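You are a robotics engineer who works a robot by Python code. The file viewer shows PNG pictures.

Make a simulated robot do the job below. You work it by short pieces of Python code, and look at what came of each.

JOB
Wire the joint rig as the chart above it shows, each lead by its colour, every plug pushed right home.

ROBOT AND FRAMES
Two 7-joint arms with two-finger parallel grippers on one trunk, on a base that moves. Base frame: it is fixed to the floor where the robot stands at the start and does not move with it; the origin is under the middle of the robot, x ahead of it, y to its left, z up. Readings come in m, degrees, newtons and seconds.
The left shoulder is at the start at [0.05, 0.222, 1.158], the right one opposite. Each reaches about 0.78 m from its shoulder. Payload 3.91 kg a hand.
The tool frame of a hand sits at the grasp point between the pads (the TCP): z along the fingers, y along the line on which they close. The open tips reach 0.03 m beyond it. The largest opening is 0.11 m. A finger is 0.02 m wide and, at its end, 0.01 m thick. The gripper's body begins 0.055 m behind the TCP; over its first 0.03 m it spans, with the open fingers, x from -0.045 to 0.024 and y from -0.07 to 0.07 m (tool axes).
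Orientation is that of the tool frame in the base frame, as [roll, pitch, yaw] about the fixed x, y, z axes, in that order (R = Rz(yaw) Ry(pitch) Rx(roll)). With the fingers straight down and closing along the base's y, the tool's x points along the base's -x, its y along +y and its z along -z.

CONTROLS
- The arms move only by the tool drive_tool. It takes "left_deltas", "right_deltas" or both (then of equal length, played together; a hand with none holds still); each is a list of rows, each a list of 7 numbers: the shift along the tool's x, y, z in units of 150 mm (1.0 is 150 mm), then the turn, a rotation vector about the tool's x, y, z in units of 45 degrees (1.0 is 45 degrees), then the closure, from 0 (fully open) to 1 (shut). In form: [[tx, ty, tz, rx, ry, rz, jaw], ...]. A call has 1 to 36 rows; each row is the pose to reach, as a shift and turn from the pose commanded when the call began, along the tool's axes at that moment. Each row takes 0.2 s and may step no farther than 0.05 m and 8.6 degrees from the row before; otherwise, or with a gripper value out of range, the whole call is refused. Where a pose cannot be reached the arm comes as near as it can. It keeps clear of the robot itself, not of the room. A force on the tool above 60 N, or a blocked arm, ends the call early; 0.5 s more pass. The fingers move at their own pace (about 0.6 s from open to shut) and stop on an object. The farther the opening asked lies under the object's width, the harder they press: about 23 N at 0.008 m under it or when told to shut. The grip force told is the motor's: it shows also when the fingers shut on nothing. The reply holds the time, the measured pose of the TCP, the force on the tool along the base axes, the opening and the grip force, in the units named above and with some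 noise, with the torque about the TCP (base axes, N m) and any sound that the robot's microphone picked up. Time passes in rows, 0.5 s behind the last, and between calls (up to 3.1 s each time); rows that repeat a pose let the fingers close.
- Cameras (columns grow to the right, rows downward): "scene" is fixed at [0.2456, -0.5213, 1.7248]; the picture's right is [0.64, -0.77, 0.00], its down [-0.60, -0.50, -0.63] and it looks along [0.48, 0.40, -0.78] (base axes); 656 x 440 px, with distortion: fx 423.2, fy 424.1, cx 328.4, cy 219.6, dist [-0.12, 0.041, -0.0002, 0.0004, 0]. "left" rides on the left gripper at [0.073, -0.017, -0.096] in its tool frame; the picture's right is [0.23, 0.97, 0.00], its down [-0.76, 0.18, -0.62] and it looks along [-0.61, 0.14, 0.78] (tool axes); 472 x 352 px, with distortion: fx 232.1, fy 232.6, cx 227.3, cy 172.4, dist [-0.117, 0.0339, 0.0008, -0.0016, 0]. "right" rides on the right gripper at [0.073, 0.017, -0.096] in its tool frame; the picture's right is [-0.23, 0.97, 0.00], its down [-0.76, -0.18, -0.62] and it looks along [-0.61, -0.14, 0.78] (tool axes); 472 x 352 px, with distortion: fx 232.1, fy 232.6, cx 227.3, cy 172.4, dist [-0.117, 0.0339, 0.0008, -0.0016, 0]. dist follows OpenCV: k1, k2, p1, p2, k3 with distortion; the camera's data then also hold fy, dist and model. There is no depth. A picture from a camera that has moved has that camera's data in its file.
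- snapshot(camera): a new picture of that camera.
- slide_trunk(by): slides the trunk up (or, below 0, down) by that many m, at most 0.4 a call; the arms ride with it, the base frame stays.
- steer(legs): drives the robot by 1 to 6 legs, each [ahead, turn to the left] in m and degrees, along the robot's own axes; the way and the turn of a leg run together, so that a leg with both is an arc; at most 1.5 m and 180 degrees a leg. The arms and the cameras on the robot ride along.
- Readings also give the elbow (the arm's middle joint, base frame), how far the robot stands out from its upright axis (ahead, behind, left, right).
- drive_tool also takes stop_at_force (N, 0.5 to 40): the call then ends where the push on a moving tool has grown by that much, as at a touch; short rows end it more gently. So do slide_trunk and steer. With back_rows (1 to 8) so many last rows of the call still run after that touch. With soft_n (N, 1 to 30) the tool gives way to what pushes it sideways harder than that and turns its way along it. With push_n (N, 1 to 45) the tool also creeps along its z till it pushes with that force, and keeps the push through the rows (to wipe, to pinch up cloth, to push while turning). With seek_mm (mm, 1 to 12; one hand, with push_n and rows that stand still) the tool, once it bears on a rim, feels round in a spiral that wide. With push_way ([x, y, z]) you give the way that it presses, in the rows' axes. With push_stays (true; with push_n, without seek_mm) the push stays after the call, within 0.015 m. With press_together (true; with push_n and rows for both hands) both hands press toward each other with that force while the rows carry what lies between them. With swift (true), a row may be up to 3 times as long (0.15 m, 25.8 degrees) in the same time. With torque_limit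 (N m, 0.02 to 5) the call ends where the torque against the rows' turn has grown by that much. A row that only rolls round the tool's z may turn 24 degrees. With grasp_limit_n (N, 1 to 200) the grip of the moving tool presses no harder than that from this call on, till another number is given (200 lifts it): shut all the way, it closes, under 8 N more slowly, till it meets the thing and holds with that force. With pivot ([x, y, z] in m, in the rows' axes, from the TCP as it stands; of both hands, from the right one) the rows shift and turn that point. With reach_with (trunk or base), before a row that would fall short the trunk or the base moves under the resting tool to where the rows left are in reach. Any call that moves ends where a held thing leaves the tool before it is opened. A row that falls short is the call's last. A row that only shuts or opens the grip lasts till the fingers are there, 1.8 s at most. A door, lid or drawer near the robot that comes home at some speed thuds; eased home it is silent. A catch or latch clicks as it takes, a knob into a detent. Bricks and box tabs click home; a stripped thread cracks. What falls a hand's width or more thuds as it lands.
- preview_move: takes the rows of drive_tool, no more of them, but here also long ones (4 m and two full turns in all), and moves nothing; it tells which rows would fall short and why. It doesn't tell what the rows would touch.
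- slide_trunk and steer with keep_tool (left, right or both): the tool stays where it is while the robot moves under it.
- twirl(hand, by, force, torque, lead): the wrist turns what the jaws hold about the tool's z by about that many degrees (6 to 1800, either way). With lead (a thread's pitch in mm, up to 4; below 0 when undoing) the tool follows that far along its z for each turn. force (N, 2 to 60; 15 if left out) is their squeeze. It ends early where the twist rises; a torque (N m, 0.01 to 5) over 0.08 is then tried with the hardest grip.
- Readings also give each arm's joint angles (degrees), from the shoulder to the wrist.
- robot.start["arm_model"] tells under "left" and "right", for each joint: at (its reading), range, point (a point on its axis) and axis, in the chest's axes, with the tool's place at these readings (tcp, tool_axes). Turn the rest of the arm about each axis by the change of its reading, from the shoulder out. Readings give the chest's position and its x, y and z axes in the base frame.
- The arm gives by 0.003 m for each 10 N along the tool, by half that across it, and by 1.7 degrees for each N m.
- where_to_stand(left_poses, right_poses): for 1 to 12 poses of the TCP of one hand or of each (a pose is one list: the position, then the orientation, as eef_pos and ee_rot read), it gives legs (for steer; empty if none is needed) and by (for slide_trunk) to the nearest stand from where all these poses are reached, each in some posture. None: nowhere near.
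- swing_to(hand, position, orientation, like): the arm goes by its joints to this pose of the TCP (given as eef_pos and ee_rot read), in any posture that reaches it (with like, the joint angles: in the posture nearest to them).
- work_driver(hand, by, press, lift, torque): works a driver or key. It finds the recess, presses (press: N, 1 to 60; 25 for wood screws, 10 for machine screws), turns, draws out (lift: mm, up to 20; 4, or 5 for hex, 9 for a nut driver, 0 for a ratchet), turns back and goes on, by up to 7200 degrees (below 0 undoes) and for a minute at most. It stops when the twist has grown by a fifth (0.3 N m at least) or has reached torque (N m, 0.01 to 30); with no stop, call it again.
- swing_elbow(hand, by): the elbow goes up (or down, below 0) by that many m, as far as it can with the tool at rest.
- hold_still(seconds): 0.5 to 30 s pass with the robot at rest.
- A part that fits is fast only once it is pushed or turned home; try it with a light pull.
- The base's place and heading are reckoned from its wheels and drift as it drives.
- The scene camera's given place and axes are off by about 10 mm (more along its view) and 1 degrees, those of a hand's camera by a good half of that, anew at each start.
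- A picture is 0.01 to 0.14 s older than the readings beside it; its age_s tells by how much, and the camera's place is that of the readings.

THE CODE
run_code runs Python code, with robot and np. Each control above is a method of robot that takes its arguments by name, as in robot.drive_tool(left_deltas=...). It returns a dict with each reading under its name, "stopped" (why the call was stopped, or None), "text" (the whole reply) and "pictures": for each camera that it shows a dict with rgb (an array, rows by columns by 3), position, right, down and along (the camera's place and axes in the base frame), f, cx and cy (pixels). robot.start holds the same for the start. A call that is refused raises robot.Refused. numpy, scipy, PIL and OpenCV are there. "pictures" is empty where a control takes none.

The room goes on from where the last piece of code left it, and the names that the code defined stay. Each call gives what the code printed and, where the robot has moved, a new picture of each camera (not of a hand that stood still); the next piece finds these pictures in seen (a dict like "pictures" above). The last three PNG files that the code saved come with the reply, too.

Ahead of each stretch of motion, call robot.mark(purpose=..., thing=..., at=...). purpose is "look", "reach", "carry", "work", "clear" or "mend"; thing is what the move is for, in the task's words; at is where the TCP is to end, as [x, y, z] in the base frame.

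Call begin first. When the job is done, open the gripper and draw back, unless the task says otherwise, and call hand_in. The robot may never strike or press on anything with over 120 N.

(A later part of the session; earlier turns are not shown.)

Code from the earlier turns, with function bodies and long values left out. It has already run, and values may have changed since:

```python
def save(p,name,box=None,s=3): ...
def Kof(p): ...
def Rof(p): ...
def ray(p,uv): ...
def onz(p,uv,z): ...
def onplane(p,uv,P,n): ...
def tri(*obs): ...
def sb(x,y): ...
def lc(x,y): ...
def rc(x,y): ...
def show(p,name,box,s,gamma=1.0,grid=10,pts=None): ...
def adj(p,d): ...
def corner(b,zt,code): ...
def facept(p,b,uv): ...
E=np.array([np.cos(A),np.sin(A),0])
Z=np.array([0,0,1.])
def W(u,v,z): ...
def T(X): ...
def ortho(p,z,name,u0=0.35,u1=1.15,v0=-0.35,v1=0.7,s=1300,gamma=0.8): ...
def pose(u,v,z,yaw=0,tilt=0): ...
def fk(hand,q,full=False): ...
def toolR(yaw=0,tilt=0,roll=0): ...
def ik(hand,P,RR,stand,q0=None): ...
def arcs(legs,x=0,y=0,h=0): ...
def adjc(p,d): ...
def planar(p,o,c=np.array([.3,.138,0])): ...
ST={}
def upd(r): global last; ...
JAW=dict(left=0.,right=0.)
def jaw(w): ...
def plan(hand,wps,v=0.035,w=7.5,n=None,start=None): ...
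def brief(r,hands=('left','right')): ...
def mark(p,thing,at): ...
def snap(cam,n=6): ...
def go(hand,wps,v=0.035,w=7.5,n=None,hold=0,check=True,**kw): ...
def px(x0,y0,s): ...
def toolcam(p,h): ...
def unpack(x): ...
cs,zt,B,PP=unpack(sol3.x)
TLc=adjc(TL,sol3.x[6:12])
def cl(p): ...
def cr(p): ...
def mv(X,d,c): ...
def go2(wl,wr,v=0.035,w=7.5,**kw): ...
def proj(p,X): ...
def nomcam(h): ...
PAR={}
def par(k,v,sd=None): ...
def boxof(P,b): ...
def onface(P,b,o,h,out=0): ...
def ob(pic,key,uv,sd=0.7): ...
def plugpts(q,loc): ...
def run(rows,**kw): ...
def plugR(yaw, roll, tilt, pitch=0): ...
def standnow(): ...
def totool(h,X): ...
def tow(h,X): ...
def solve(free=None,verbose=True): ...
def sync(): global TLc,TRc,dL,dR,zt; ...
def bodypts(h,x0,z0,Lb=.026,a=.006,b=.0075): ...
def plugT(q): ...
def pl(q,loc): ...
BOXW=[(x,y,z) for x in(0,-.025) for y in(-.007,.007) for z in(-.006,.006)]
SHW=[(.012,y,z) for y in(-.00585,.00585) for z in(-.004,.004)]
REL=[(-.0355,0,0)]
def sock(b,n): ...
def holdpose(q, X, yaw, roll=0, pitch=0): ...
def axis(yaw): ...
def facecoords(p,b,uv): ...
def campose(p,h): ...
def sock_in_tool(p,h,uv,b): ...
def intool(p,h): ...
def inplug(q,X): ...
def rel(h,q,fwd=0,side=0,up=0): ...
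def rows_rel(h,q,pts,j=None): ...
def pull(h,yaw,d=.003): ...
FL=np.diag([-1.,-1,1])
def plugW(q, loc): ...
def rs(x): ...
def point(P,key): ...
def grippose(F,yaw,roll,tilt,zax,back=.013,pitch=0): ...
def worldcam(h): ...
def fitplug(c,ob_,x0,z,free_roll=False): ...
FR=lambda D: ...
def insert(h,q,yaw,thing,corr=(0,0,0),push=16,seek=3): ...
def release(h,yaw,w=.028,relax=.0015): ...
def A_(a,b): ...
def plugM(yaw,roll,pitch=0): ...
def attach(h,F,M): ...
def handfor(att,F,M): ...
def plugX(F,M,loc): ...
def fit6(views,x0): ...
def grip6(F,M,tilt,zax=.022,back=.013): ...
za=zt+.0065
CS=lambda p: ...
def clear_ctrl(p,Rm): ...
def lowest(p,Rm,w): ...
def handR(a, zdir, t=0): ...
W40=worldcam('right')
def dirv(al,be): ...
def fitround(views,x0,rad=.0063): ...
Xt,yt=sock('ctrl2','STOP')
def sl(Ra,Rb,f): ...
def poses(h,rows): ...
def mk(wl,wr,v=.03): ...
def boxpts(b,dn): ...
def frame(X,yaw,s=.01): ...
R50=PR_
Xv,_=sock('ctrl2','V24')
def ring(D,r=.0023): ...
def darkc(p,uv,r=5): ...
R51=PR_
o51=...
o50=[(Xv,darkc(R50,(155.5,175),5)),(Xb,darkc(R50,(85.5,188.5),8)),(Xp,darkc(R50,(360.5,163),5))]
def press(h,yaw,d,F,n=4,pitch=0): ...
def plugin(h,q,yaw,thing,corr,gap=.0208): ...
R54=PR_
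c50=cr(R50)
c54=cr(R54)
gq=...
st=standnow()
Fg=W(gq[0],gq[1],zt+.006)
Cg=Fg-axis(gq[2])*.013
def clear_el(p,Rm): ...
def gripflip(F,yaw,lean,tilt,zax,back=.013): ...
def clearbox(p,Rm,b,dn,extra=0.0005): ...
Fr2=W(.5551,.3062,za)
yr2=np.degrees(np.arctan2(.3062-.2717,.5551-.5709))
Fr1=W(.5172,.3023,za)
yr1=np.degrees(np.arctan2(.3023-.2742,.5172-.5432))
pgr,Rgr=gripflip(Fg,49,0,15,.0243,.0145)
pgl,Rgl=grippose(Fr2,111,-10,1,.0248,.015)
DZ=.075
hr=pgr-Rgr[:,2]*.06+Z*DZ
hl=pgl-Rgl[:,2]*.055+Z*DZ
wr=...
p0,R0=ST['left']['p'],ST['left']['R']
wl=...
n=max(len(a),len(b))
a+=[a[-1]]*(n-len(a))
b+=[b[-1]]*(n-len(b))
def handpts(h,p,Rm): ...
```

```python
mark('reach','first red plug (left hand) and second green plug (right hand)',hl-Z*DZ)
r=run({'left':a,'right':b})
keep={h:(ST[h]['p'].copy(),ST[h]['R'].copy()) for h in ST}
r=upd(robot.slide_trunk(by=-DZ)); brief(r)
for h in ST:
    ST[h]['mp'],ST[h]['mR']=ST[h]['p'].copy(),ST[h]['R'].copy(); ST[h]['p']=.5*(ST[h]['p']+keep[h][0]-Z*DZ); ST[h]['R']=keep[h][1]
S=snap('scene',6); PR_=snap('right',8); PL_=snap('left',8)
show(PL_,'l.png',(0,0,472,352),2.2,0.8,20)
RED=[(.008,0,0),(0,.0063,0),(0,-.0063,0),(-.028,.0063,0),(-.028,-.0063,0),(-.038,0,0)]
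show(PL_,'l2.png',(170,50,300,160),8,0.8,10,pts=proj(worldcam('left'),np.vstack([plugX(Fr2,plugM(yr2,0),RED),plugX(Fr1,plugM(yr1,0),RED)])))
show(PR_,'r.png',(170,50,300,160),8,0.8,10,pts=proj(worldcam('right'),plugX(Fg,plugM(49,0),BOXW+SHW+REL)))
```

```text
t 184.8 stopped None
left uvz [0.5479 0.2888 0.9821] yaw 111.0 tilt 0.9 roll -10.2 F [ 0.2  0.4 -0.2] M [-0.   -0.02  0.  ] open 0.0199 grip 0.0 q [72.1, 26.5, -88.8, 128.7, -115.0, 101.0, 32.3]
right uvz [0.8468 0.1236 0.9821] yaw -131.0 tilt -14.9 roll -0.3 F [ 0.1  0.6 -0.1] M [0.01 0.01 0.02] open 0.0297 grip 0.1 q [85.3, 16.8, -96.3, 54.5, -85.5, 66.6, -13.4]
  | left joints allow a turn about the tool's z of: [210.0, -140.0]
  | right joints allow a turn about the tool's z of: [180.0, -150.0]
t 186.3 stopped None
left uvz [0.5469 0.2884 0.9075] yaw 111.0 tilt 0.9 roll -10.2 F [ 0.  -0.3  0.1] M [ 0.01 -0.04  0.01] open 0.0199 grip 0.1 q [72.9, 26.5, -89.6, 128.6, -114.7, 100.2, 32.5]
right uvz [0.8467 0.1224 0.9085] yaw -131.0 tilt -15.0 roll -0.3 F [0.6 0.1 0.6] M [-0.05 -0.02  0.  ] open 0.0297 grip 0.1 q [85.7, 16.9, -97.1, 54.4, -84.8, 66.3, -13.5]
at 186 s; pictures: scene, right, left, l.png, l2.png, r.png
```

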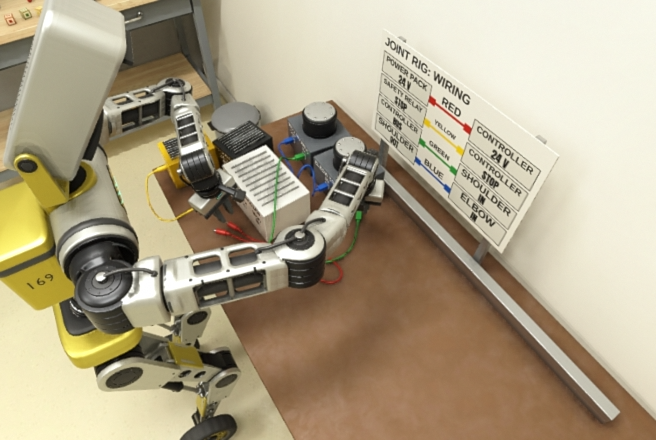

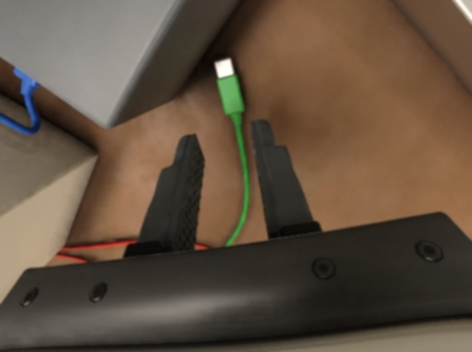

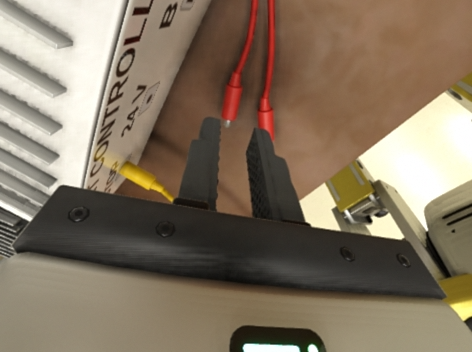

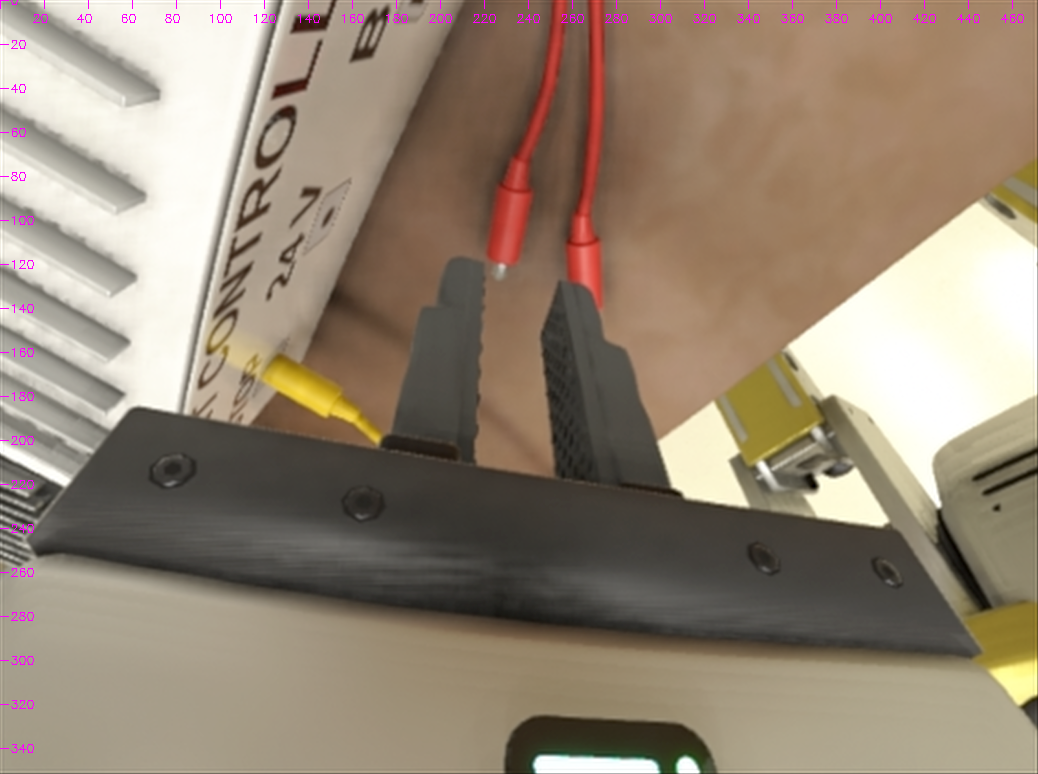

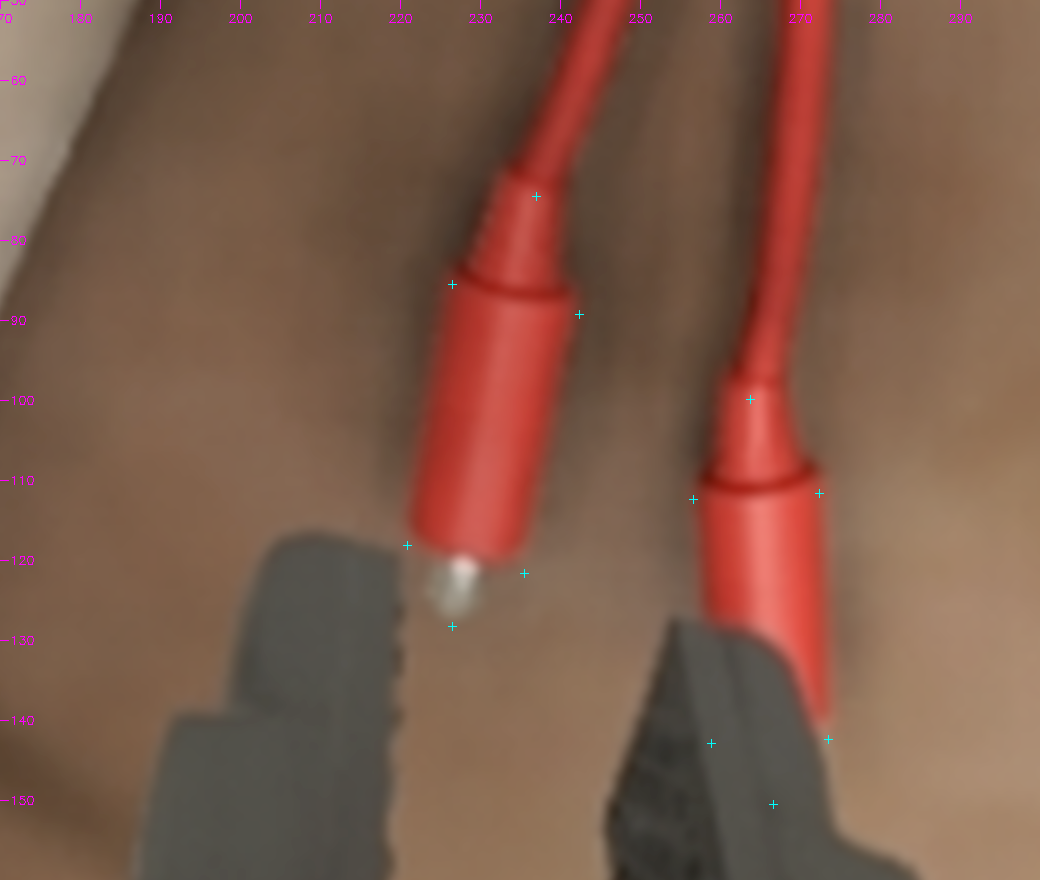

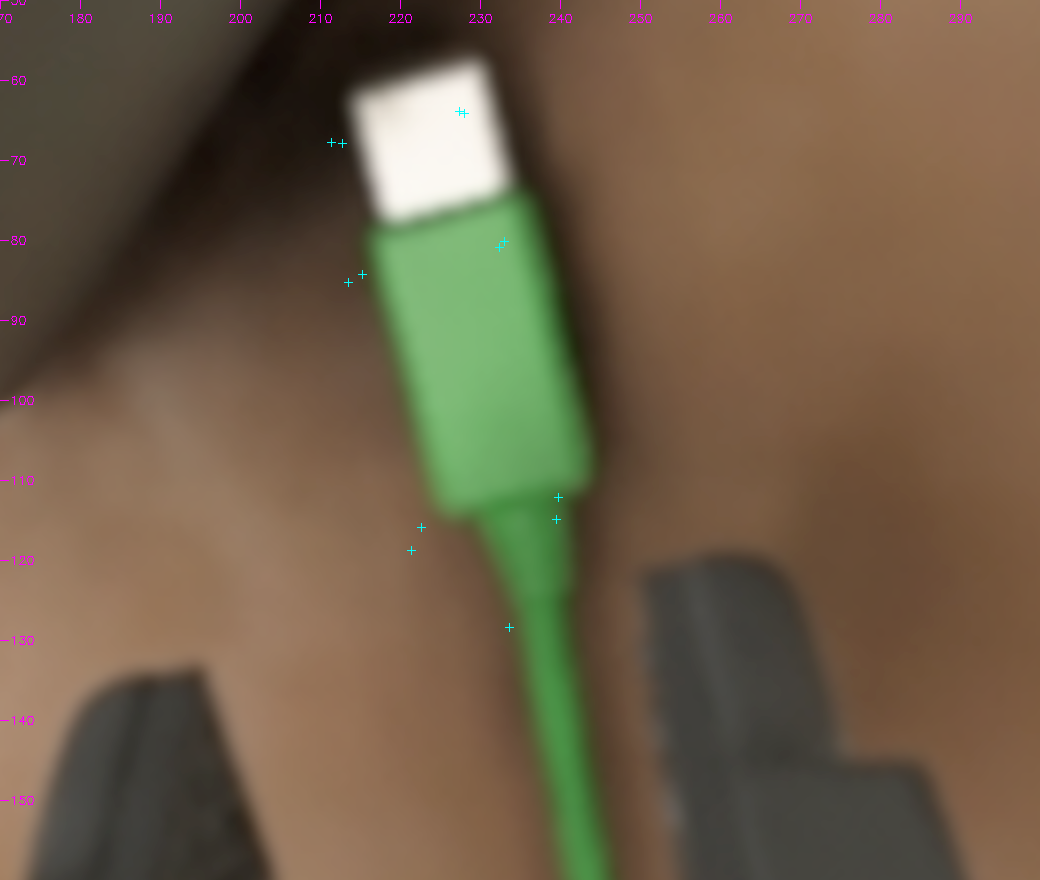

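```python
L60=PL_; R60=PR_; WL60=worldcam('left'); WR60=worldcam('right')
hv=darkc(L60,(149,98.7),4); print(hv,proj(WL60,Xv))
X,res=tri((WL60,hv),(cr(R51),o51[0][1]),(cr(R50),o50[0][1])); print(T(X),res,T(X-Xv))
gq=fitplug(WR60,[((0,.007,.006),(216,78.5)),((0,-.007,.006),(236.3,73.7)),((-.025,.007,.006),(224.5,115.5)),((-.025,-.007,.006),(244.3,110.3))],[.874,.151,49,0],zt+.006)
Fg=W(gq[0],gq[1],zt+.006)
a_=onz(WL60,(228.2,117.3),za); b_=onz(WL60,(236.5,72),za); print(T(a_),T(b_),T(onz(WL60,(234,85),za)),T(onz(WL60,(226.5,126.5),za)))
Fr2=a_; yr2=np.degrees(np.arctan2(*T(a_-b_)[1::-1])); print(yr2)
print('r1',T(onz(WL60,(265,109),za)),T(onz(WL60,(264.3,97.5),za)))
pgr,Rgr=gripflip(Fg,gq[2],0,15,.0243,.015); pgl,Rgl=grippose(Fr2,111,-10,1,.0248,.0155)
print(T(pgr),T(pgl),clearbox(pgr,Rgr,'el','el'),lowest(pgr,Rgr,.028),clearbox(pgl,Rgl,'ctrl2','ctrl'),lowest(pgl,Rgl,.018))
mark('reach','first red plug (left hand) and second green plug (right hand)',pgl)
r=go2([(pgl-Rgl[:,2]*.02,Rgl,jaw(.0185)),(pgl,Rgl,jaw(.0185))],[(pgr-Rgr[:,2]*.02,Rgr,jaw(.027)),(pgr,Rgr,jaw(.027))],v=.013)
PR_=snap('right',6); PL_=snap('left',6)
show(PL_,'l2.png',(185,80,300,200),8,0.8,10)
show(PR_,'r.png',(170,80,290,200),8,0.8,10)
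```

```text
[148.823   98.6154] [[148.521   98.2704]]
[0.6101 0.3077 0.8693] [0.0001, 0.0006, 0.0005] [-0.0007 -0.0008  0.0014]
fit [ 0.8786  0.1512 49.6577  0.0005] [ 0.8  1.1 -0.4  1.3  0.5 -1.9 -1.  -0.8  0. ]
[0.5564 0.3043 0.829 ] [0.5723 0.2704 0.829 ] [0.5681 0.2795 0.829 ] [0.5528 0.3121 0.829 ]
115.10697720911818
r1 [0.5375 0.2795 0.829 ] [0.5439 0.2727 0.829 ]
[0.8638 0.1338 0.8515] [0.5575 0.2893 0.8534] 0.0053 0.0006163428001554339 0.0034 0.0002766323609225685
t 188.0 stopped None
left uvz [0.5567 0.29   0.8534] yaw 111.0 tilt 1.0 roll -10.2 F [ 1.4 -0.5  0.5] M [ 0.03  0.   -0.03] open 0.019 grip 0.2 q [68.0, 27.2, -95.2, 123.2, -123.1, 94.1, 29.2]
right uvz [0.8637 0.1327 0.8511] yaw -130.4 tilt -14.9 roll 0.2 F [-0.3 -0.2  1.9] M [0.   0.05 0.01] open 0.0277 grip 0.3 q [79.1, 8.2, -96.9, 38.4, -84.7, 62.3, -21.8]
  | left joints allow a turn about the tool's z of: [220.0, -160.0]
  | right joints allow a turn about the tool's z of: [190.0, -150.0]
at 188 s; pictures: scene, right, left, l2.png, r.png
```

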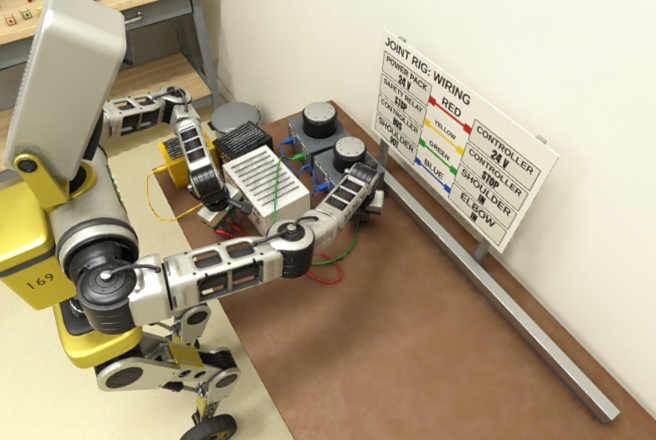

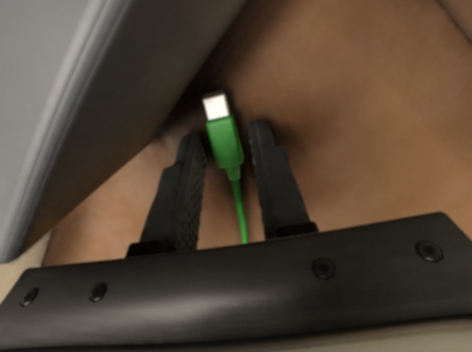

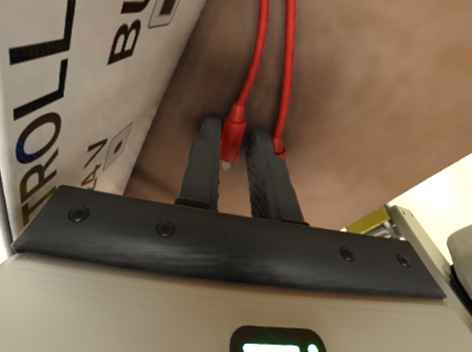

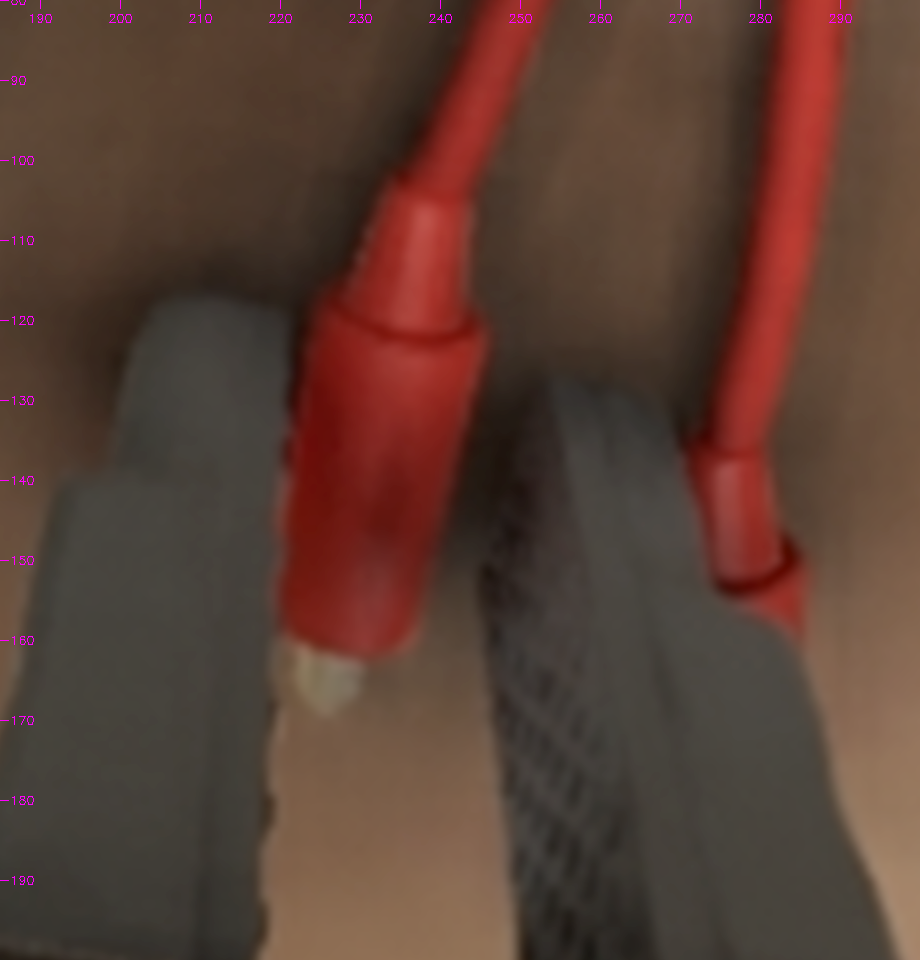

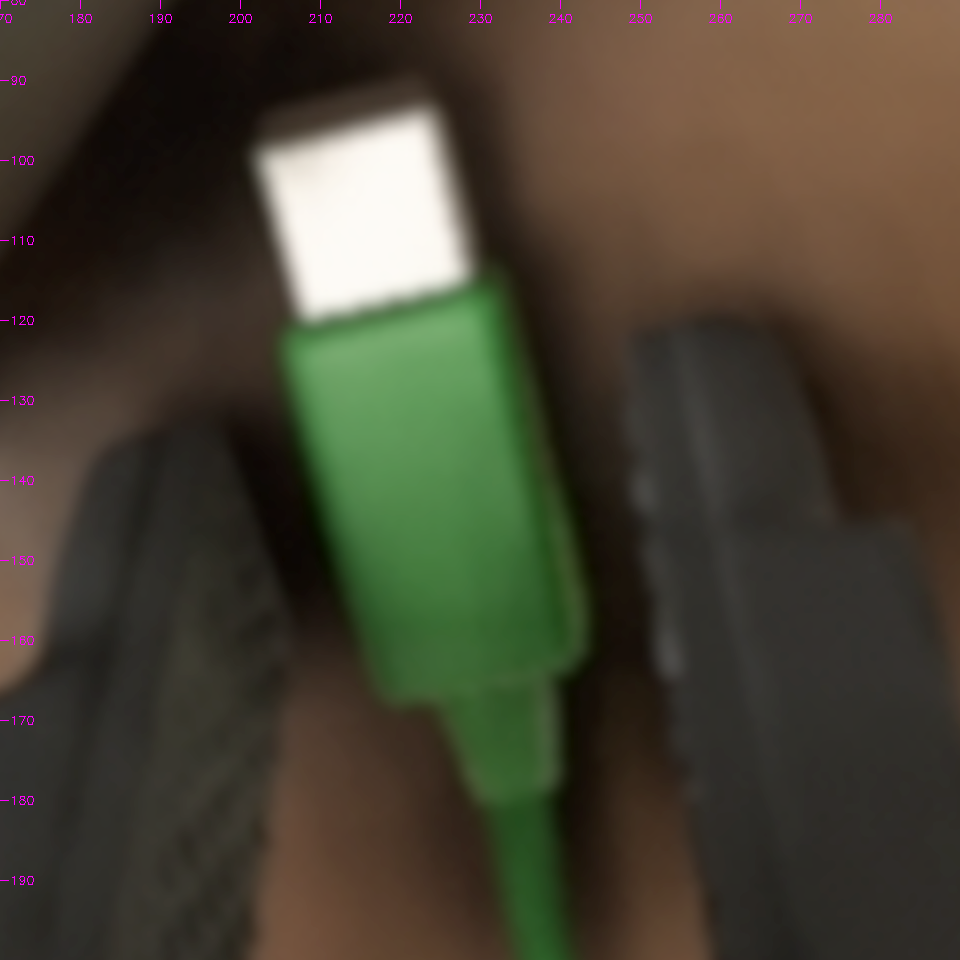

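```python
v=ST['left']['R'].T@(-axis(111)*.0015)
r=run({'left':[[*map(float,v/.15),0,0,0,JAW['left']],[*map(float,v/.15),0,0,0,1.0],[*map(float,v/.15),0,0,0,1.0]],'right':[[0,0,0,0,0,0,1.0]]*3})
print(T(r['left_mean force']),T(r['right_mean force']))
PR_=snap('right',6); PL_=snap('left',6)
qR=[-.0128,0,.0247,1]
RED2=[(.009,0,0),(0,.0063,0),(0,-.0063,0),(0,0,.0063),(-.0275,.0063,0),(-.0275,-.0063,0),(-.0275,0,.0063),(-.038,0,0)]
show(PL_,'l2.png',(195,90,275,190),10,0.8,10,pts=proj(TLc,pl(qR,RED2)))
BOX28=[(x if x==0 else -.028,y,z) for x,y,z in BOXW]; SH28=[(.0125,y,z) for x,y,z in SHW]
attG=attach('right',Fg,plugM(gq[2],0)); print(attG[0])
show(PR_,'r.png',(180,80,270,200),9,0.8,10,pts=proj(TRc,plugX(attG[0],attG[1],BOX28+SH28+[(-.0385,0,0)])))
```

```text
t 188.9 stopped None
left uvz [0.5579 0.2874 0.8547] yaw 111.0 tilt 1.0 roll -10.2 F [ 0.3 -1.2  0.4] M [-0.01 -0.    0.01] open 0.012 grip 22.9 q [68.0, 26.8, -95.1, 122.8, -123.0, 94.2, 29.2]
right uvz [0.862  0.1344 0.8525] yaw -130.3 tilt -15.0 roll 0.1 F [-0.7  2.1  2.5] M [ 0.07  0.   -0.04] open 0.0139 grip 23.1 q [79.1, 8.3, -96.8, 38.5, -84.6, 62.2, -21.9]
  | left joints allow a turn about the tool's z of: [220.0, -160.0]
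  | right joints allow a turn about the tool's z of: [190.0, -150.0]
[ 0.0253 -0.0126  0.08  ] [-0.7678  0.8706  2.2   ]
[ 0.0165 -0.0003  0.0281]
at 189 s; pictures: scene, right, left, l2.png, r.png
```

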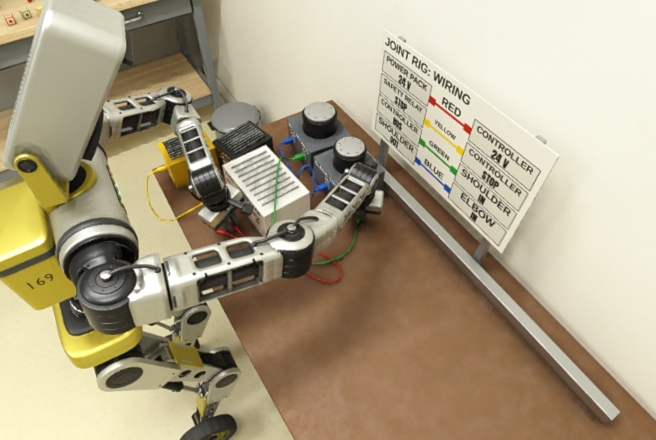

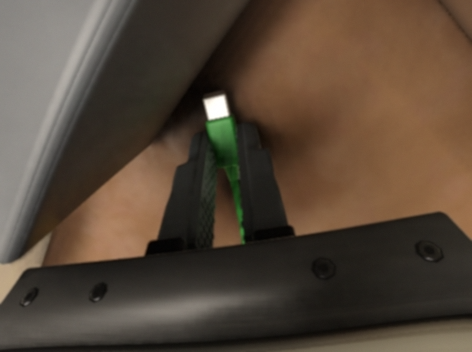

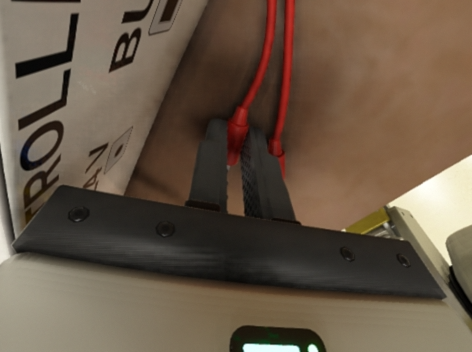

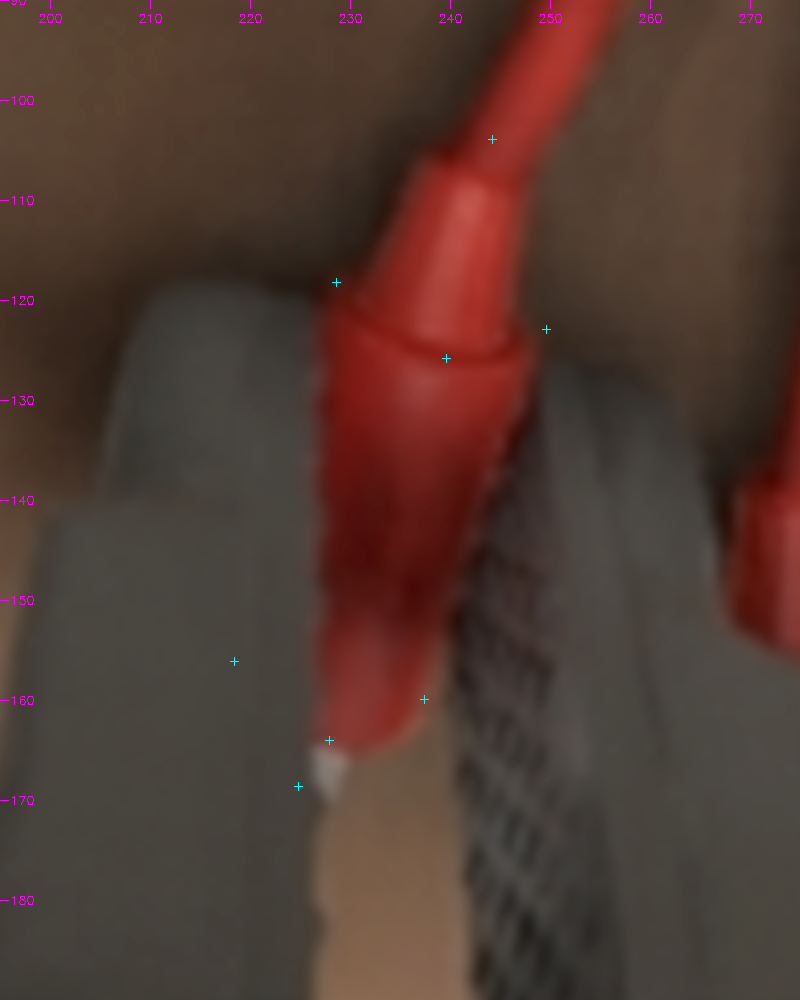

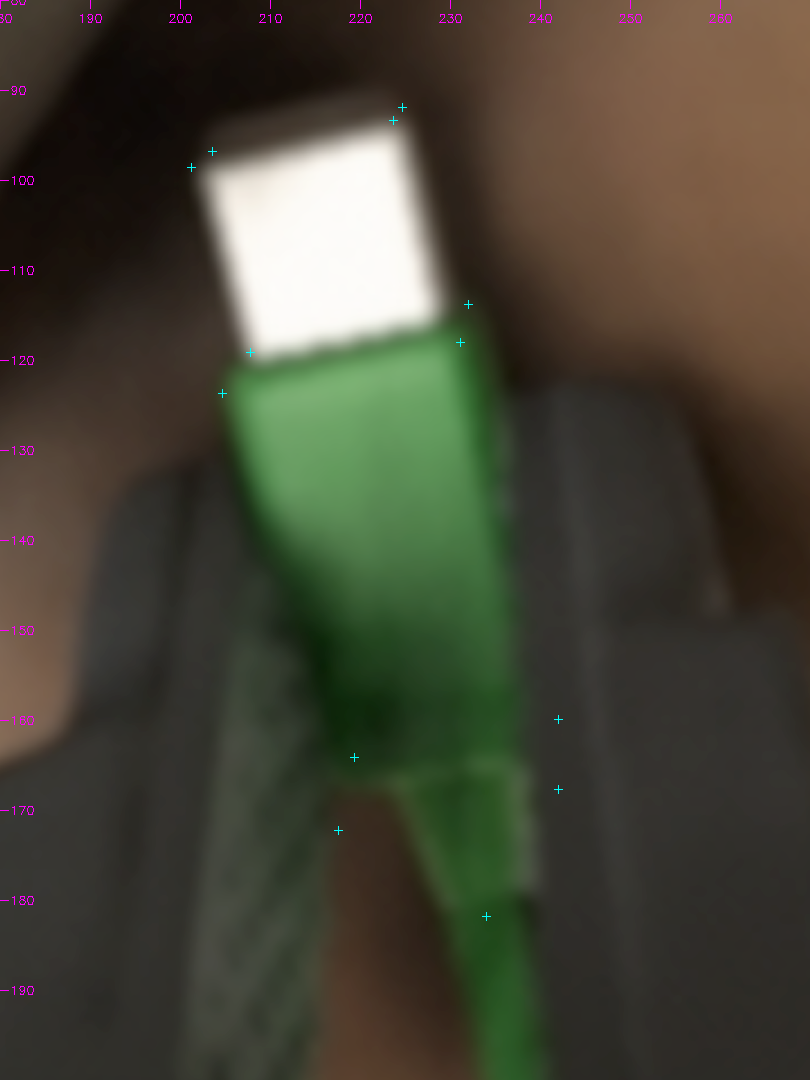

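```python
qR=[-.0138,0,.0250,1]
YL=[(0,0,.0063),(0,0,-.0063),(-.027,0,.0063),(-.027,0,-.0063),(-.0375,0,0)]
Xt2=Xt+W(-.0004,-.0012,.0018)
show(L60,'l.png',(105,140,185,210),12,0.8,5,pts=proj(WL60,np.vstack([plugX(Xt2,plugM(yt,0),YL),frame(Xt2,yt)])))
for z in(0,.002,.004,.006):
    print(z,proj(WL60,plugX(Xt+Z*z+W(0,-.001,0),plugM(yt,0),[(0,0,0),(-.027,0,0),(-.0375,0,0)])).round(1).tolist())
show(R54,'r.png',(200,100,260,200),6,0.7,10)
```

```text
0 [[123.7, 165.3], [152.0, 181.2], [162.8, 187.2]]
0.002 [[122.5, 166.7], [151.0, 182.7], [161.9, 188.7]]
0.004 [[121.3, 168.1], [150.0, 184.1], [160.9, 190.2]]
0.006 [[120.0, 169.5], [148.9, 185.7], [160.0, 191.8]]
at 189 s; pictures: l.png, r.png
```

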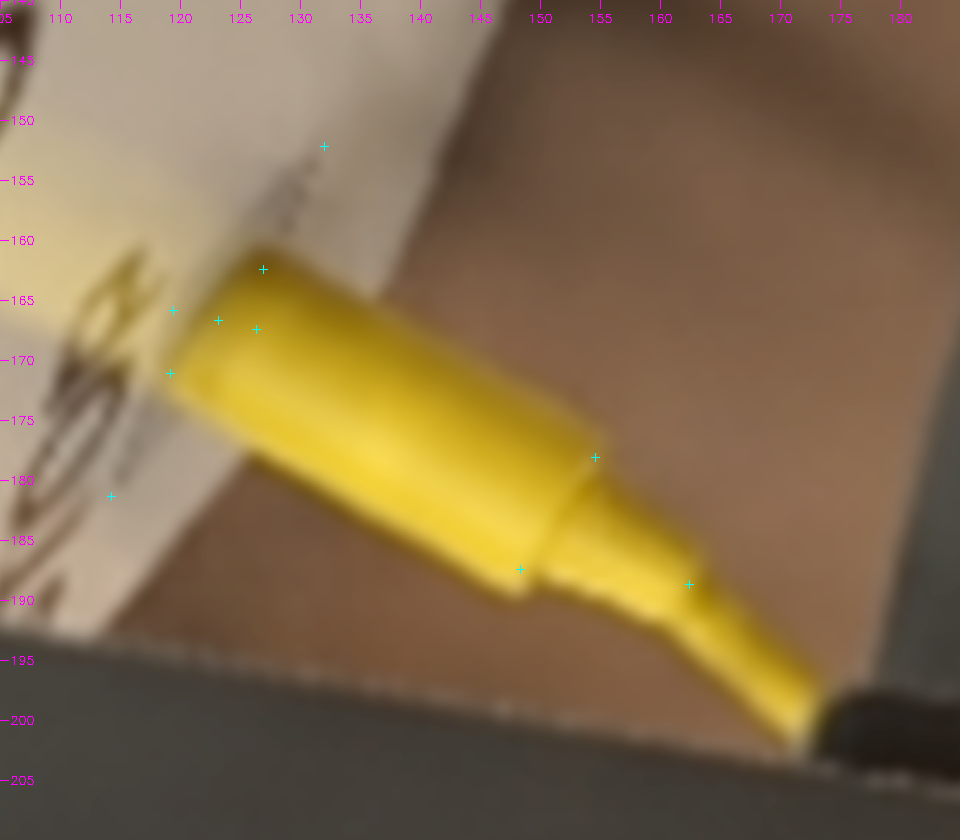

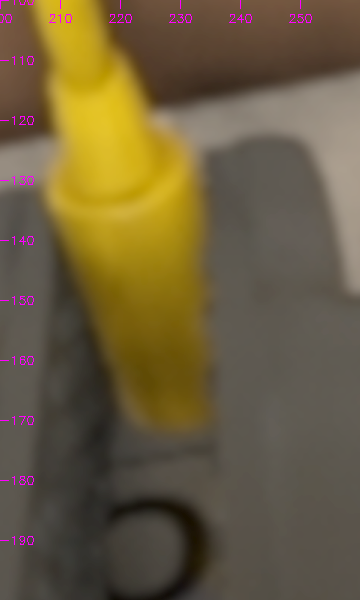

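```python
EFF=W(-.003,-.0005,.0045)
Xve=Xv+EFF
p0,R0=ST['left']['p'],ST['left']['R']
pa,Ra=holdpose(qR,W(.578,.312,.893),55,-4); pb,Rb=holdpose(qR,Xve-axis(yt)*.016,yt)
wl=[(p0-R0[:,2]*.04,R0,None),(pa,Ra,None),(pb,Rb,None)]
a=plan('left',wl,v=.02,w=7.5)
print([min(clearbox(*x,'ctrl2','ctrl',.002),.05) for x in poses('left',a)]); print([T(p+Rm@pl(qR,[(.009,0,0)])[0]).round(3).tolist() for p,Rm in poses('left',a)][::2])
pr0,Rr0=ST['right']['p'],ST['right']['R']
b=plan('right',[(pr0-axis(50)*.012+Z*.03,Rr0,None)],v=.01); b+=[b[-1]]*(len(a)-len(b))
t=robot.preview_move(left_deltas=a,right_deltas=b)['text']; print(t)
if t.startswith('every'):
    mark('carry','red plug to controller 24 V',pb)
    r=run({'left':a,'right':b})
    PL_=snap('left',8)
    show(PL_,'l.png',(0,0,472,352),2.2,0.8,20)
    show(PL_,'l2.png',(195,95,275,205),9,0.7,5,pts=np.vstack([proj(TLc,pl(qR,RED2+[(.016,0,0)]+[(.016,y,z) for y in(-.0095,.0095) for z in(-.0095,.0095)]))]))
```

```text
[np.float64(0.0055), np.float64(0.0213), np.float64(0.0303), np.float64(0.0348), np.float64(0.0386), np.float64(0.0417), np.float64(0.044), np.float64(0.0452), np.float64(0.0455), np.float64(0.0453), np.float64(0.0447), np.float64(0.0437), np.float64(0.042), np.float64(0.0396), np.float64(0.0365), np.float64(0.0326), np.float64(0.0282), np.float64(0.0246), np.float64(0.0228)]
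[[0.552, 0.31, 0.841], [0.548, 0.308, 0.871], [0.556, 0.311, 0.881], [0.566, 0.316, 0.888], [0.576, 0.319, 0.892], [0.584, 0.319, 0.893], [0.591, 0.317, 0.891], [0.596, 0.314, 0.886], [0.6, 0.31, 0.878], [0.601, 0.308, 0.872]]
every row is in reach
t 193.1 stopped None
left uvz [0.5783 0.3071 0.897 ] yaw 3.7 tilt 0.9 roll -0.0 F [-0.1 -0.7 -0.6] M [ 0.03 -0.02  0.01] open 0.012 grip 23.3 q [79.9, 33.8, -95.1, 121.2, -103.7, 85.2, -86.7]
right uvz [0.8546 0.1252 0.8808] yaw -130.4 tilt -14.9 roll 0.2 F [0.1 1.2 0.6] M [-0.01  0.04  0.04] open 0.0139 grip 22.9 q [82.5, 13.5, -97.1, 47.8, -85.2, 64.2, -17.3]
  | left joints allow a turn about the tool's z of: [80.0, -270.0]
  | right joints allow a turn about the tool's z of: [190.0, -150.0]
at 193 s; pictures: scene, right, left, l.png, l2.png
```

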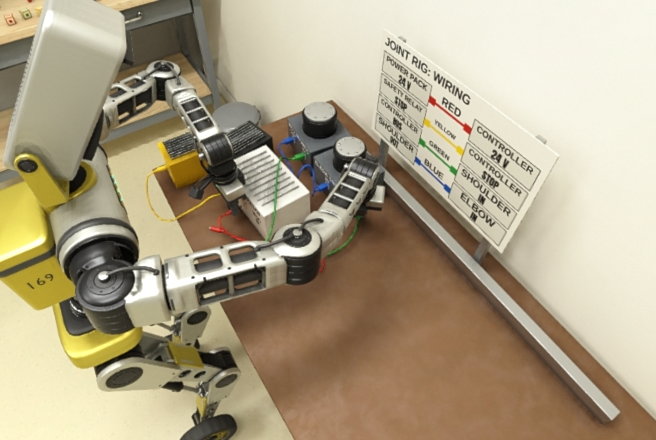

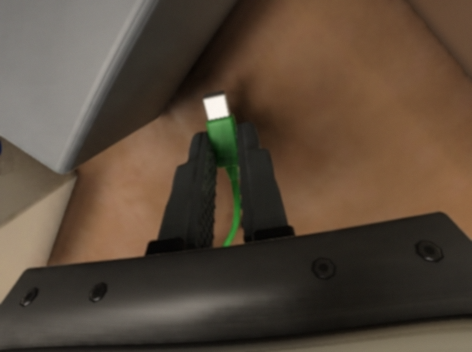

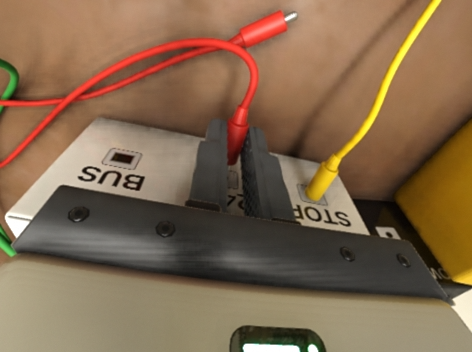

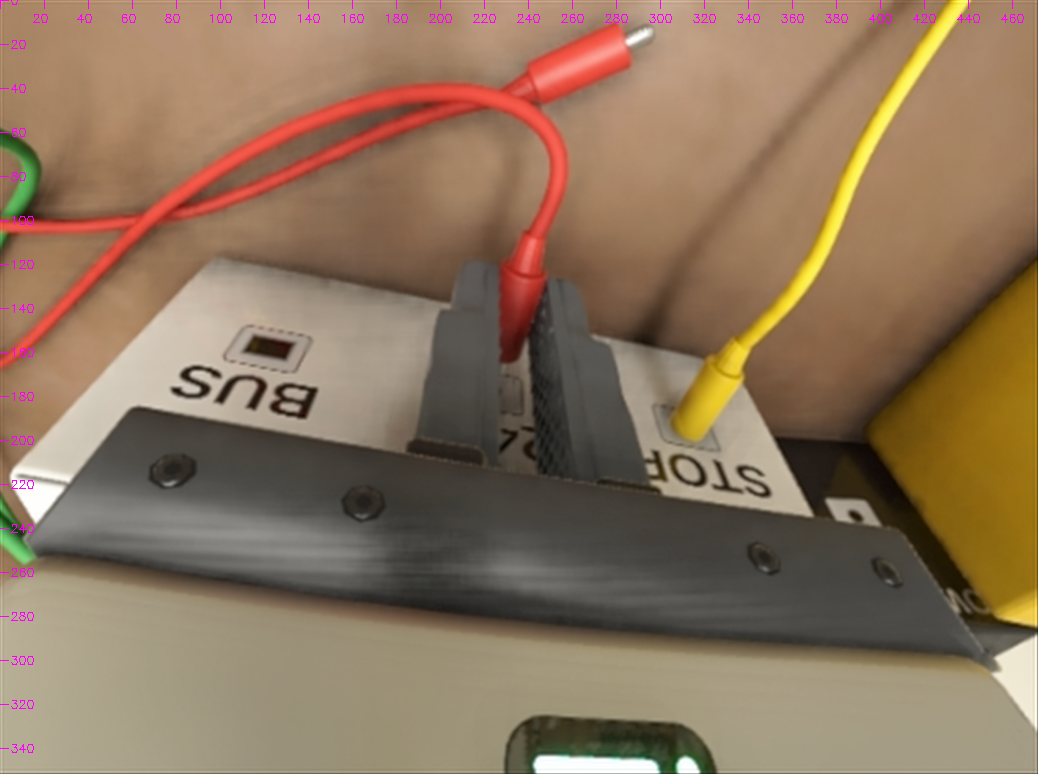

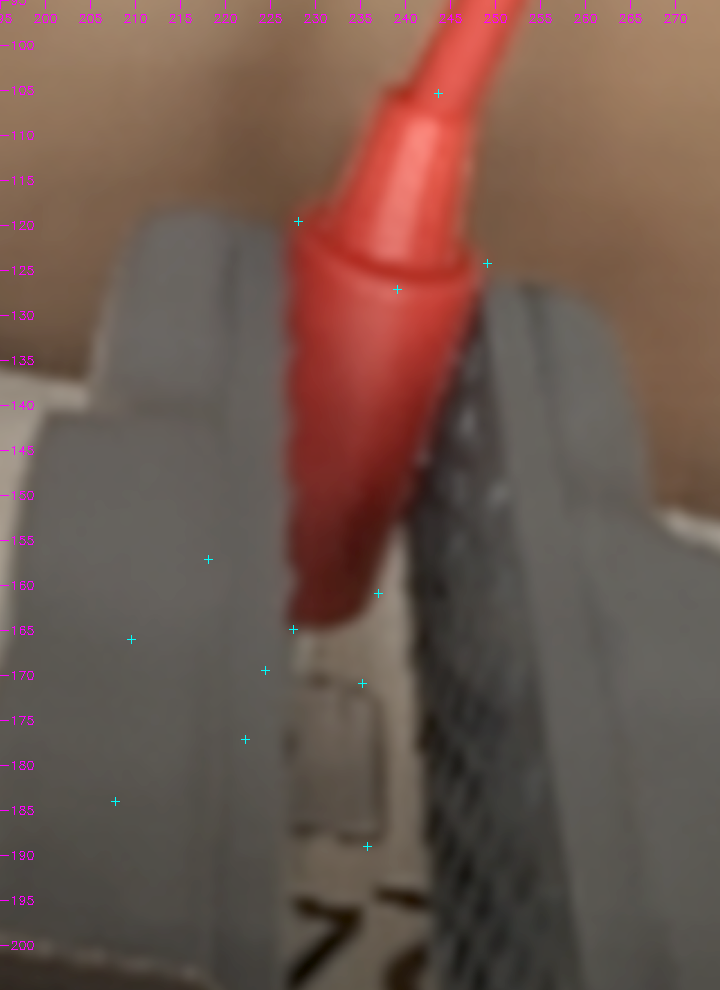

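```python
def pushin(h,yaw,thing,c0,total,F=16,n=6):
    v=ST[h]['R'].T@axis(yaw); c0=ST[h]['R'].T@c0; m0=ST[h]['mp'].copy(); mark('work',thing,ST[h]['p']+axis(yaw)*(total-.007))
    r=run({h:[[*map(float,(c0+v*x)/.15),0,0,0,JAW[h]] for x in np.linspace(.002,total,n)]},stop_at_force=F); print('went',T(ST[h]['mp']-m0)); return r
r=pushin('left',yt,'red plug into controller 24 V',axis(yt+90)*.001,.024,16)
PL_=snap('left',8)
show(PL_,'l.png',(0,0,472,352),2.2,0.8,20)
show(PL_,'l2.png',(195,95,275,205),9,0.7,5)
```

```text
t 194.6 stopped None
left uvz [0.5962 0.307  0.8974] yaw 3.5 tilt -0.2 roll -0.2 F [-14.8  -1.9   0.1] M [-0.03  0.37 -0.04] open 0.012 grip 23.1 q [80.1, 33.8, -94.5, 116.9, -101.6, 84.7, -91.3]
  | left joints allow a turn about the tool's z of: [80.0, -270.0]
  | heard: snap
went [ 0.018  -0.0001  0.0004]
at 195 s; pictures: scene, left, l.png, l2.png
```

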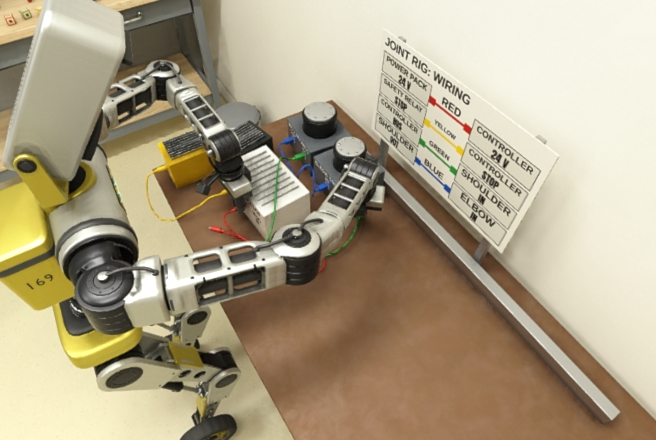

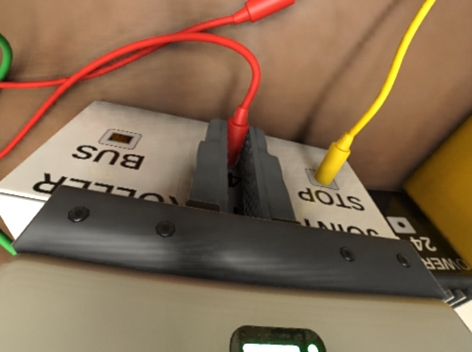

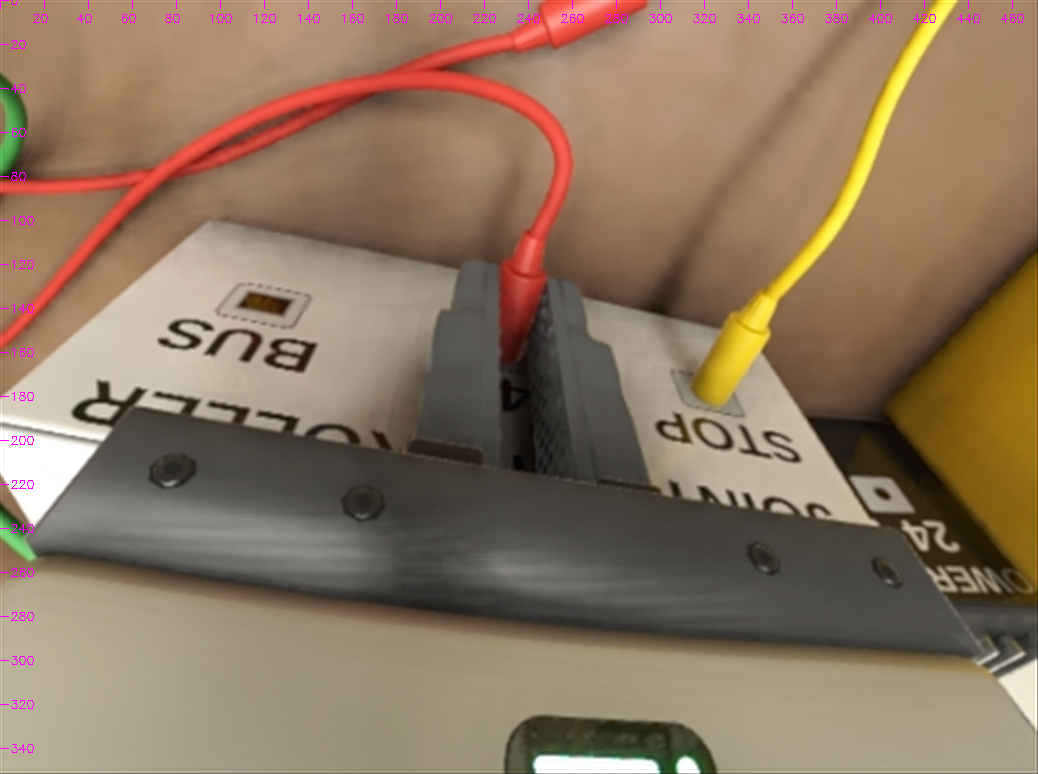

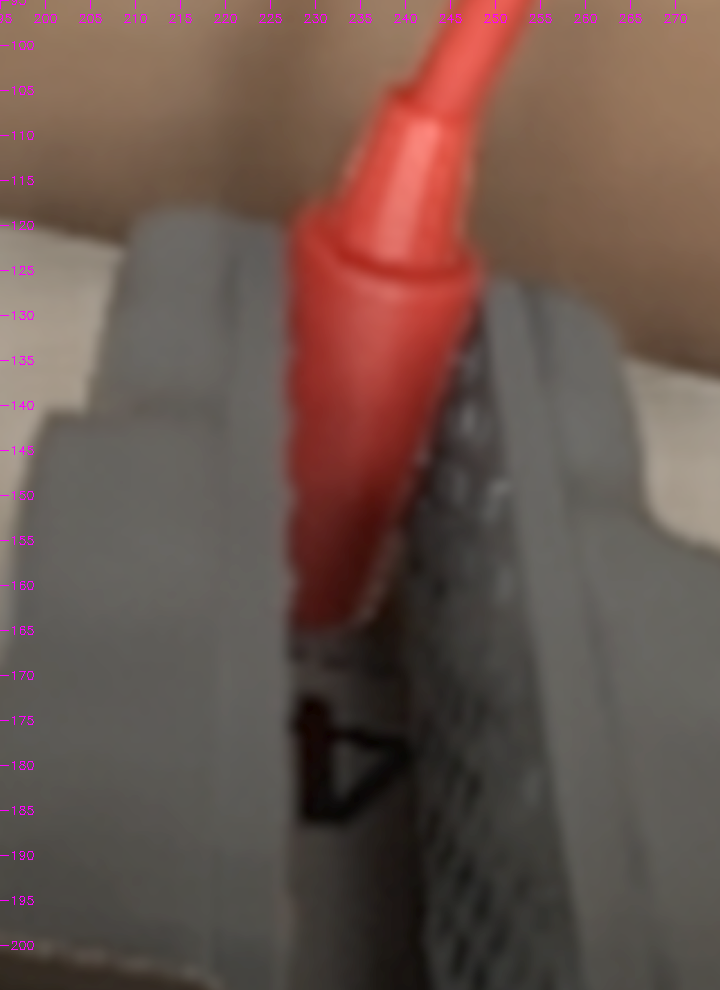

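```python
L61=None
mark('work','red plug in controller 24 V: light pull',ST['left']['mp']-axis(yt)*.002)
v=ST['left']['R'].T@(-axis(yt)*.0092)
r=run({'left':[[*map(float,v*x/.15),0,0,0,1.0] for x in(.5,1,1,1)]}); print(T(r['left_mean force']))
PL_=snap('left',8); S=snap('scene',8); L61=PL_
show(PL_,'l2.png',(195,95,275,205),6,0.7,5)
show(S,'s.png',(195,195,275,255),12,0.8,5)
show(PL_,'l.png',(130,0,310,110),6,0.8,10)
```

```text
t 195.5 stopped None
left uvz [0.5945 0.3083 0.8976] yaw 3.5 tilt 1.0 roll -0.3 F [ 1.9 -1.4 -0.9] M [-0.08  0.02  0.  ] open 0.012 grip 23.4 q [80.1, 33.9, -94.7, 118.3, -103.2, 84.7, -90.0]
  | left joints allow a turn about the tool's z of: [80.0, -270.0]
[ 2.0495 -1.2306 -0.81  ]
at 196 s; pictures: scene, l2.png, s.png, l.png
```

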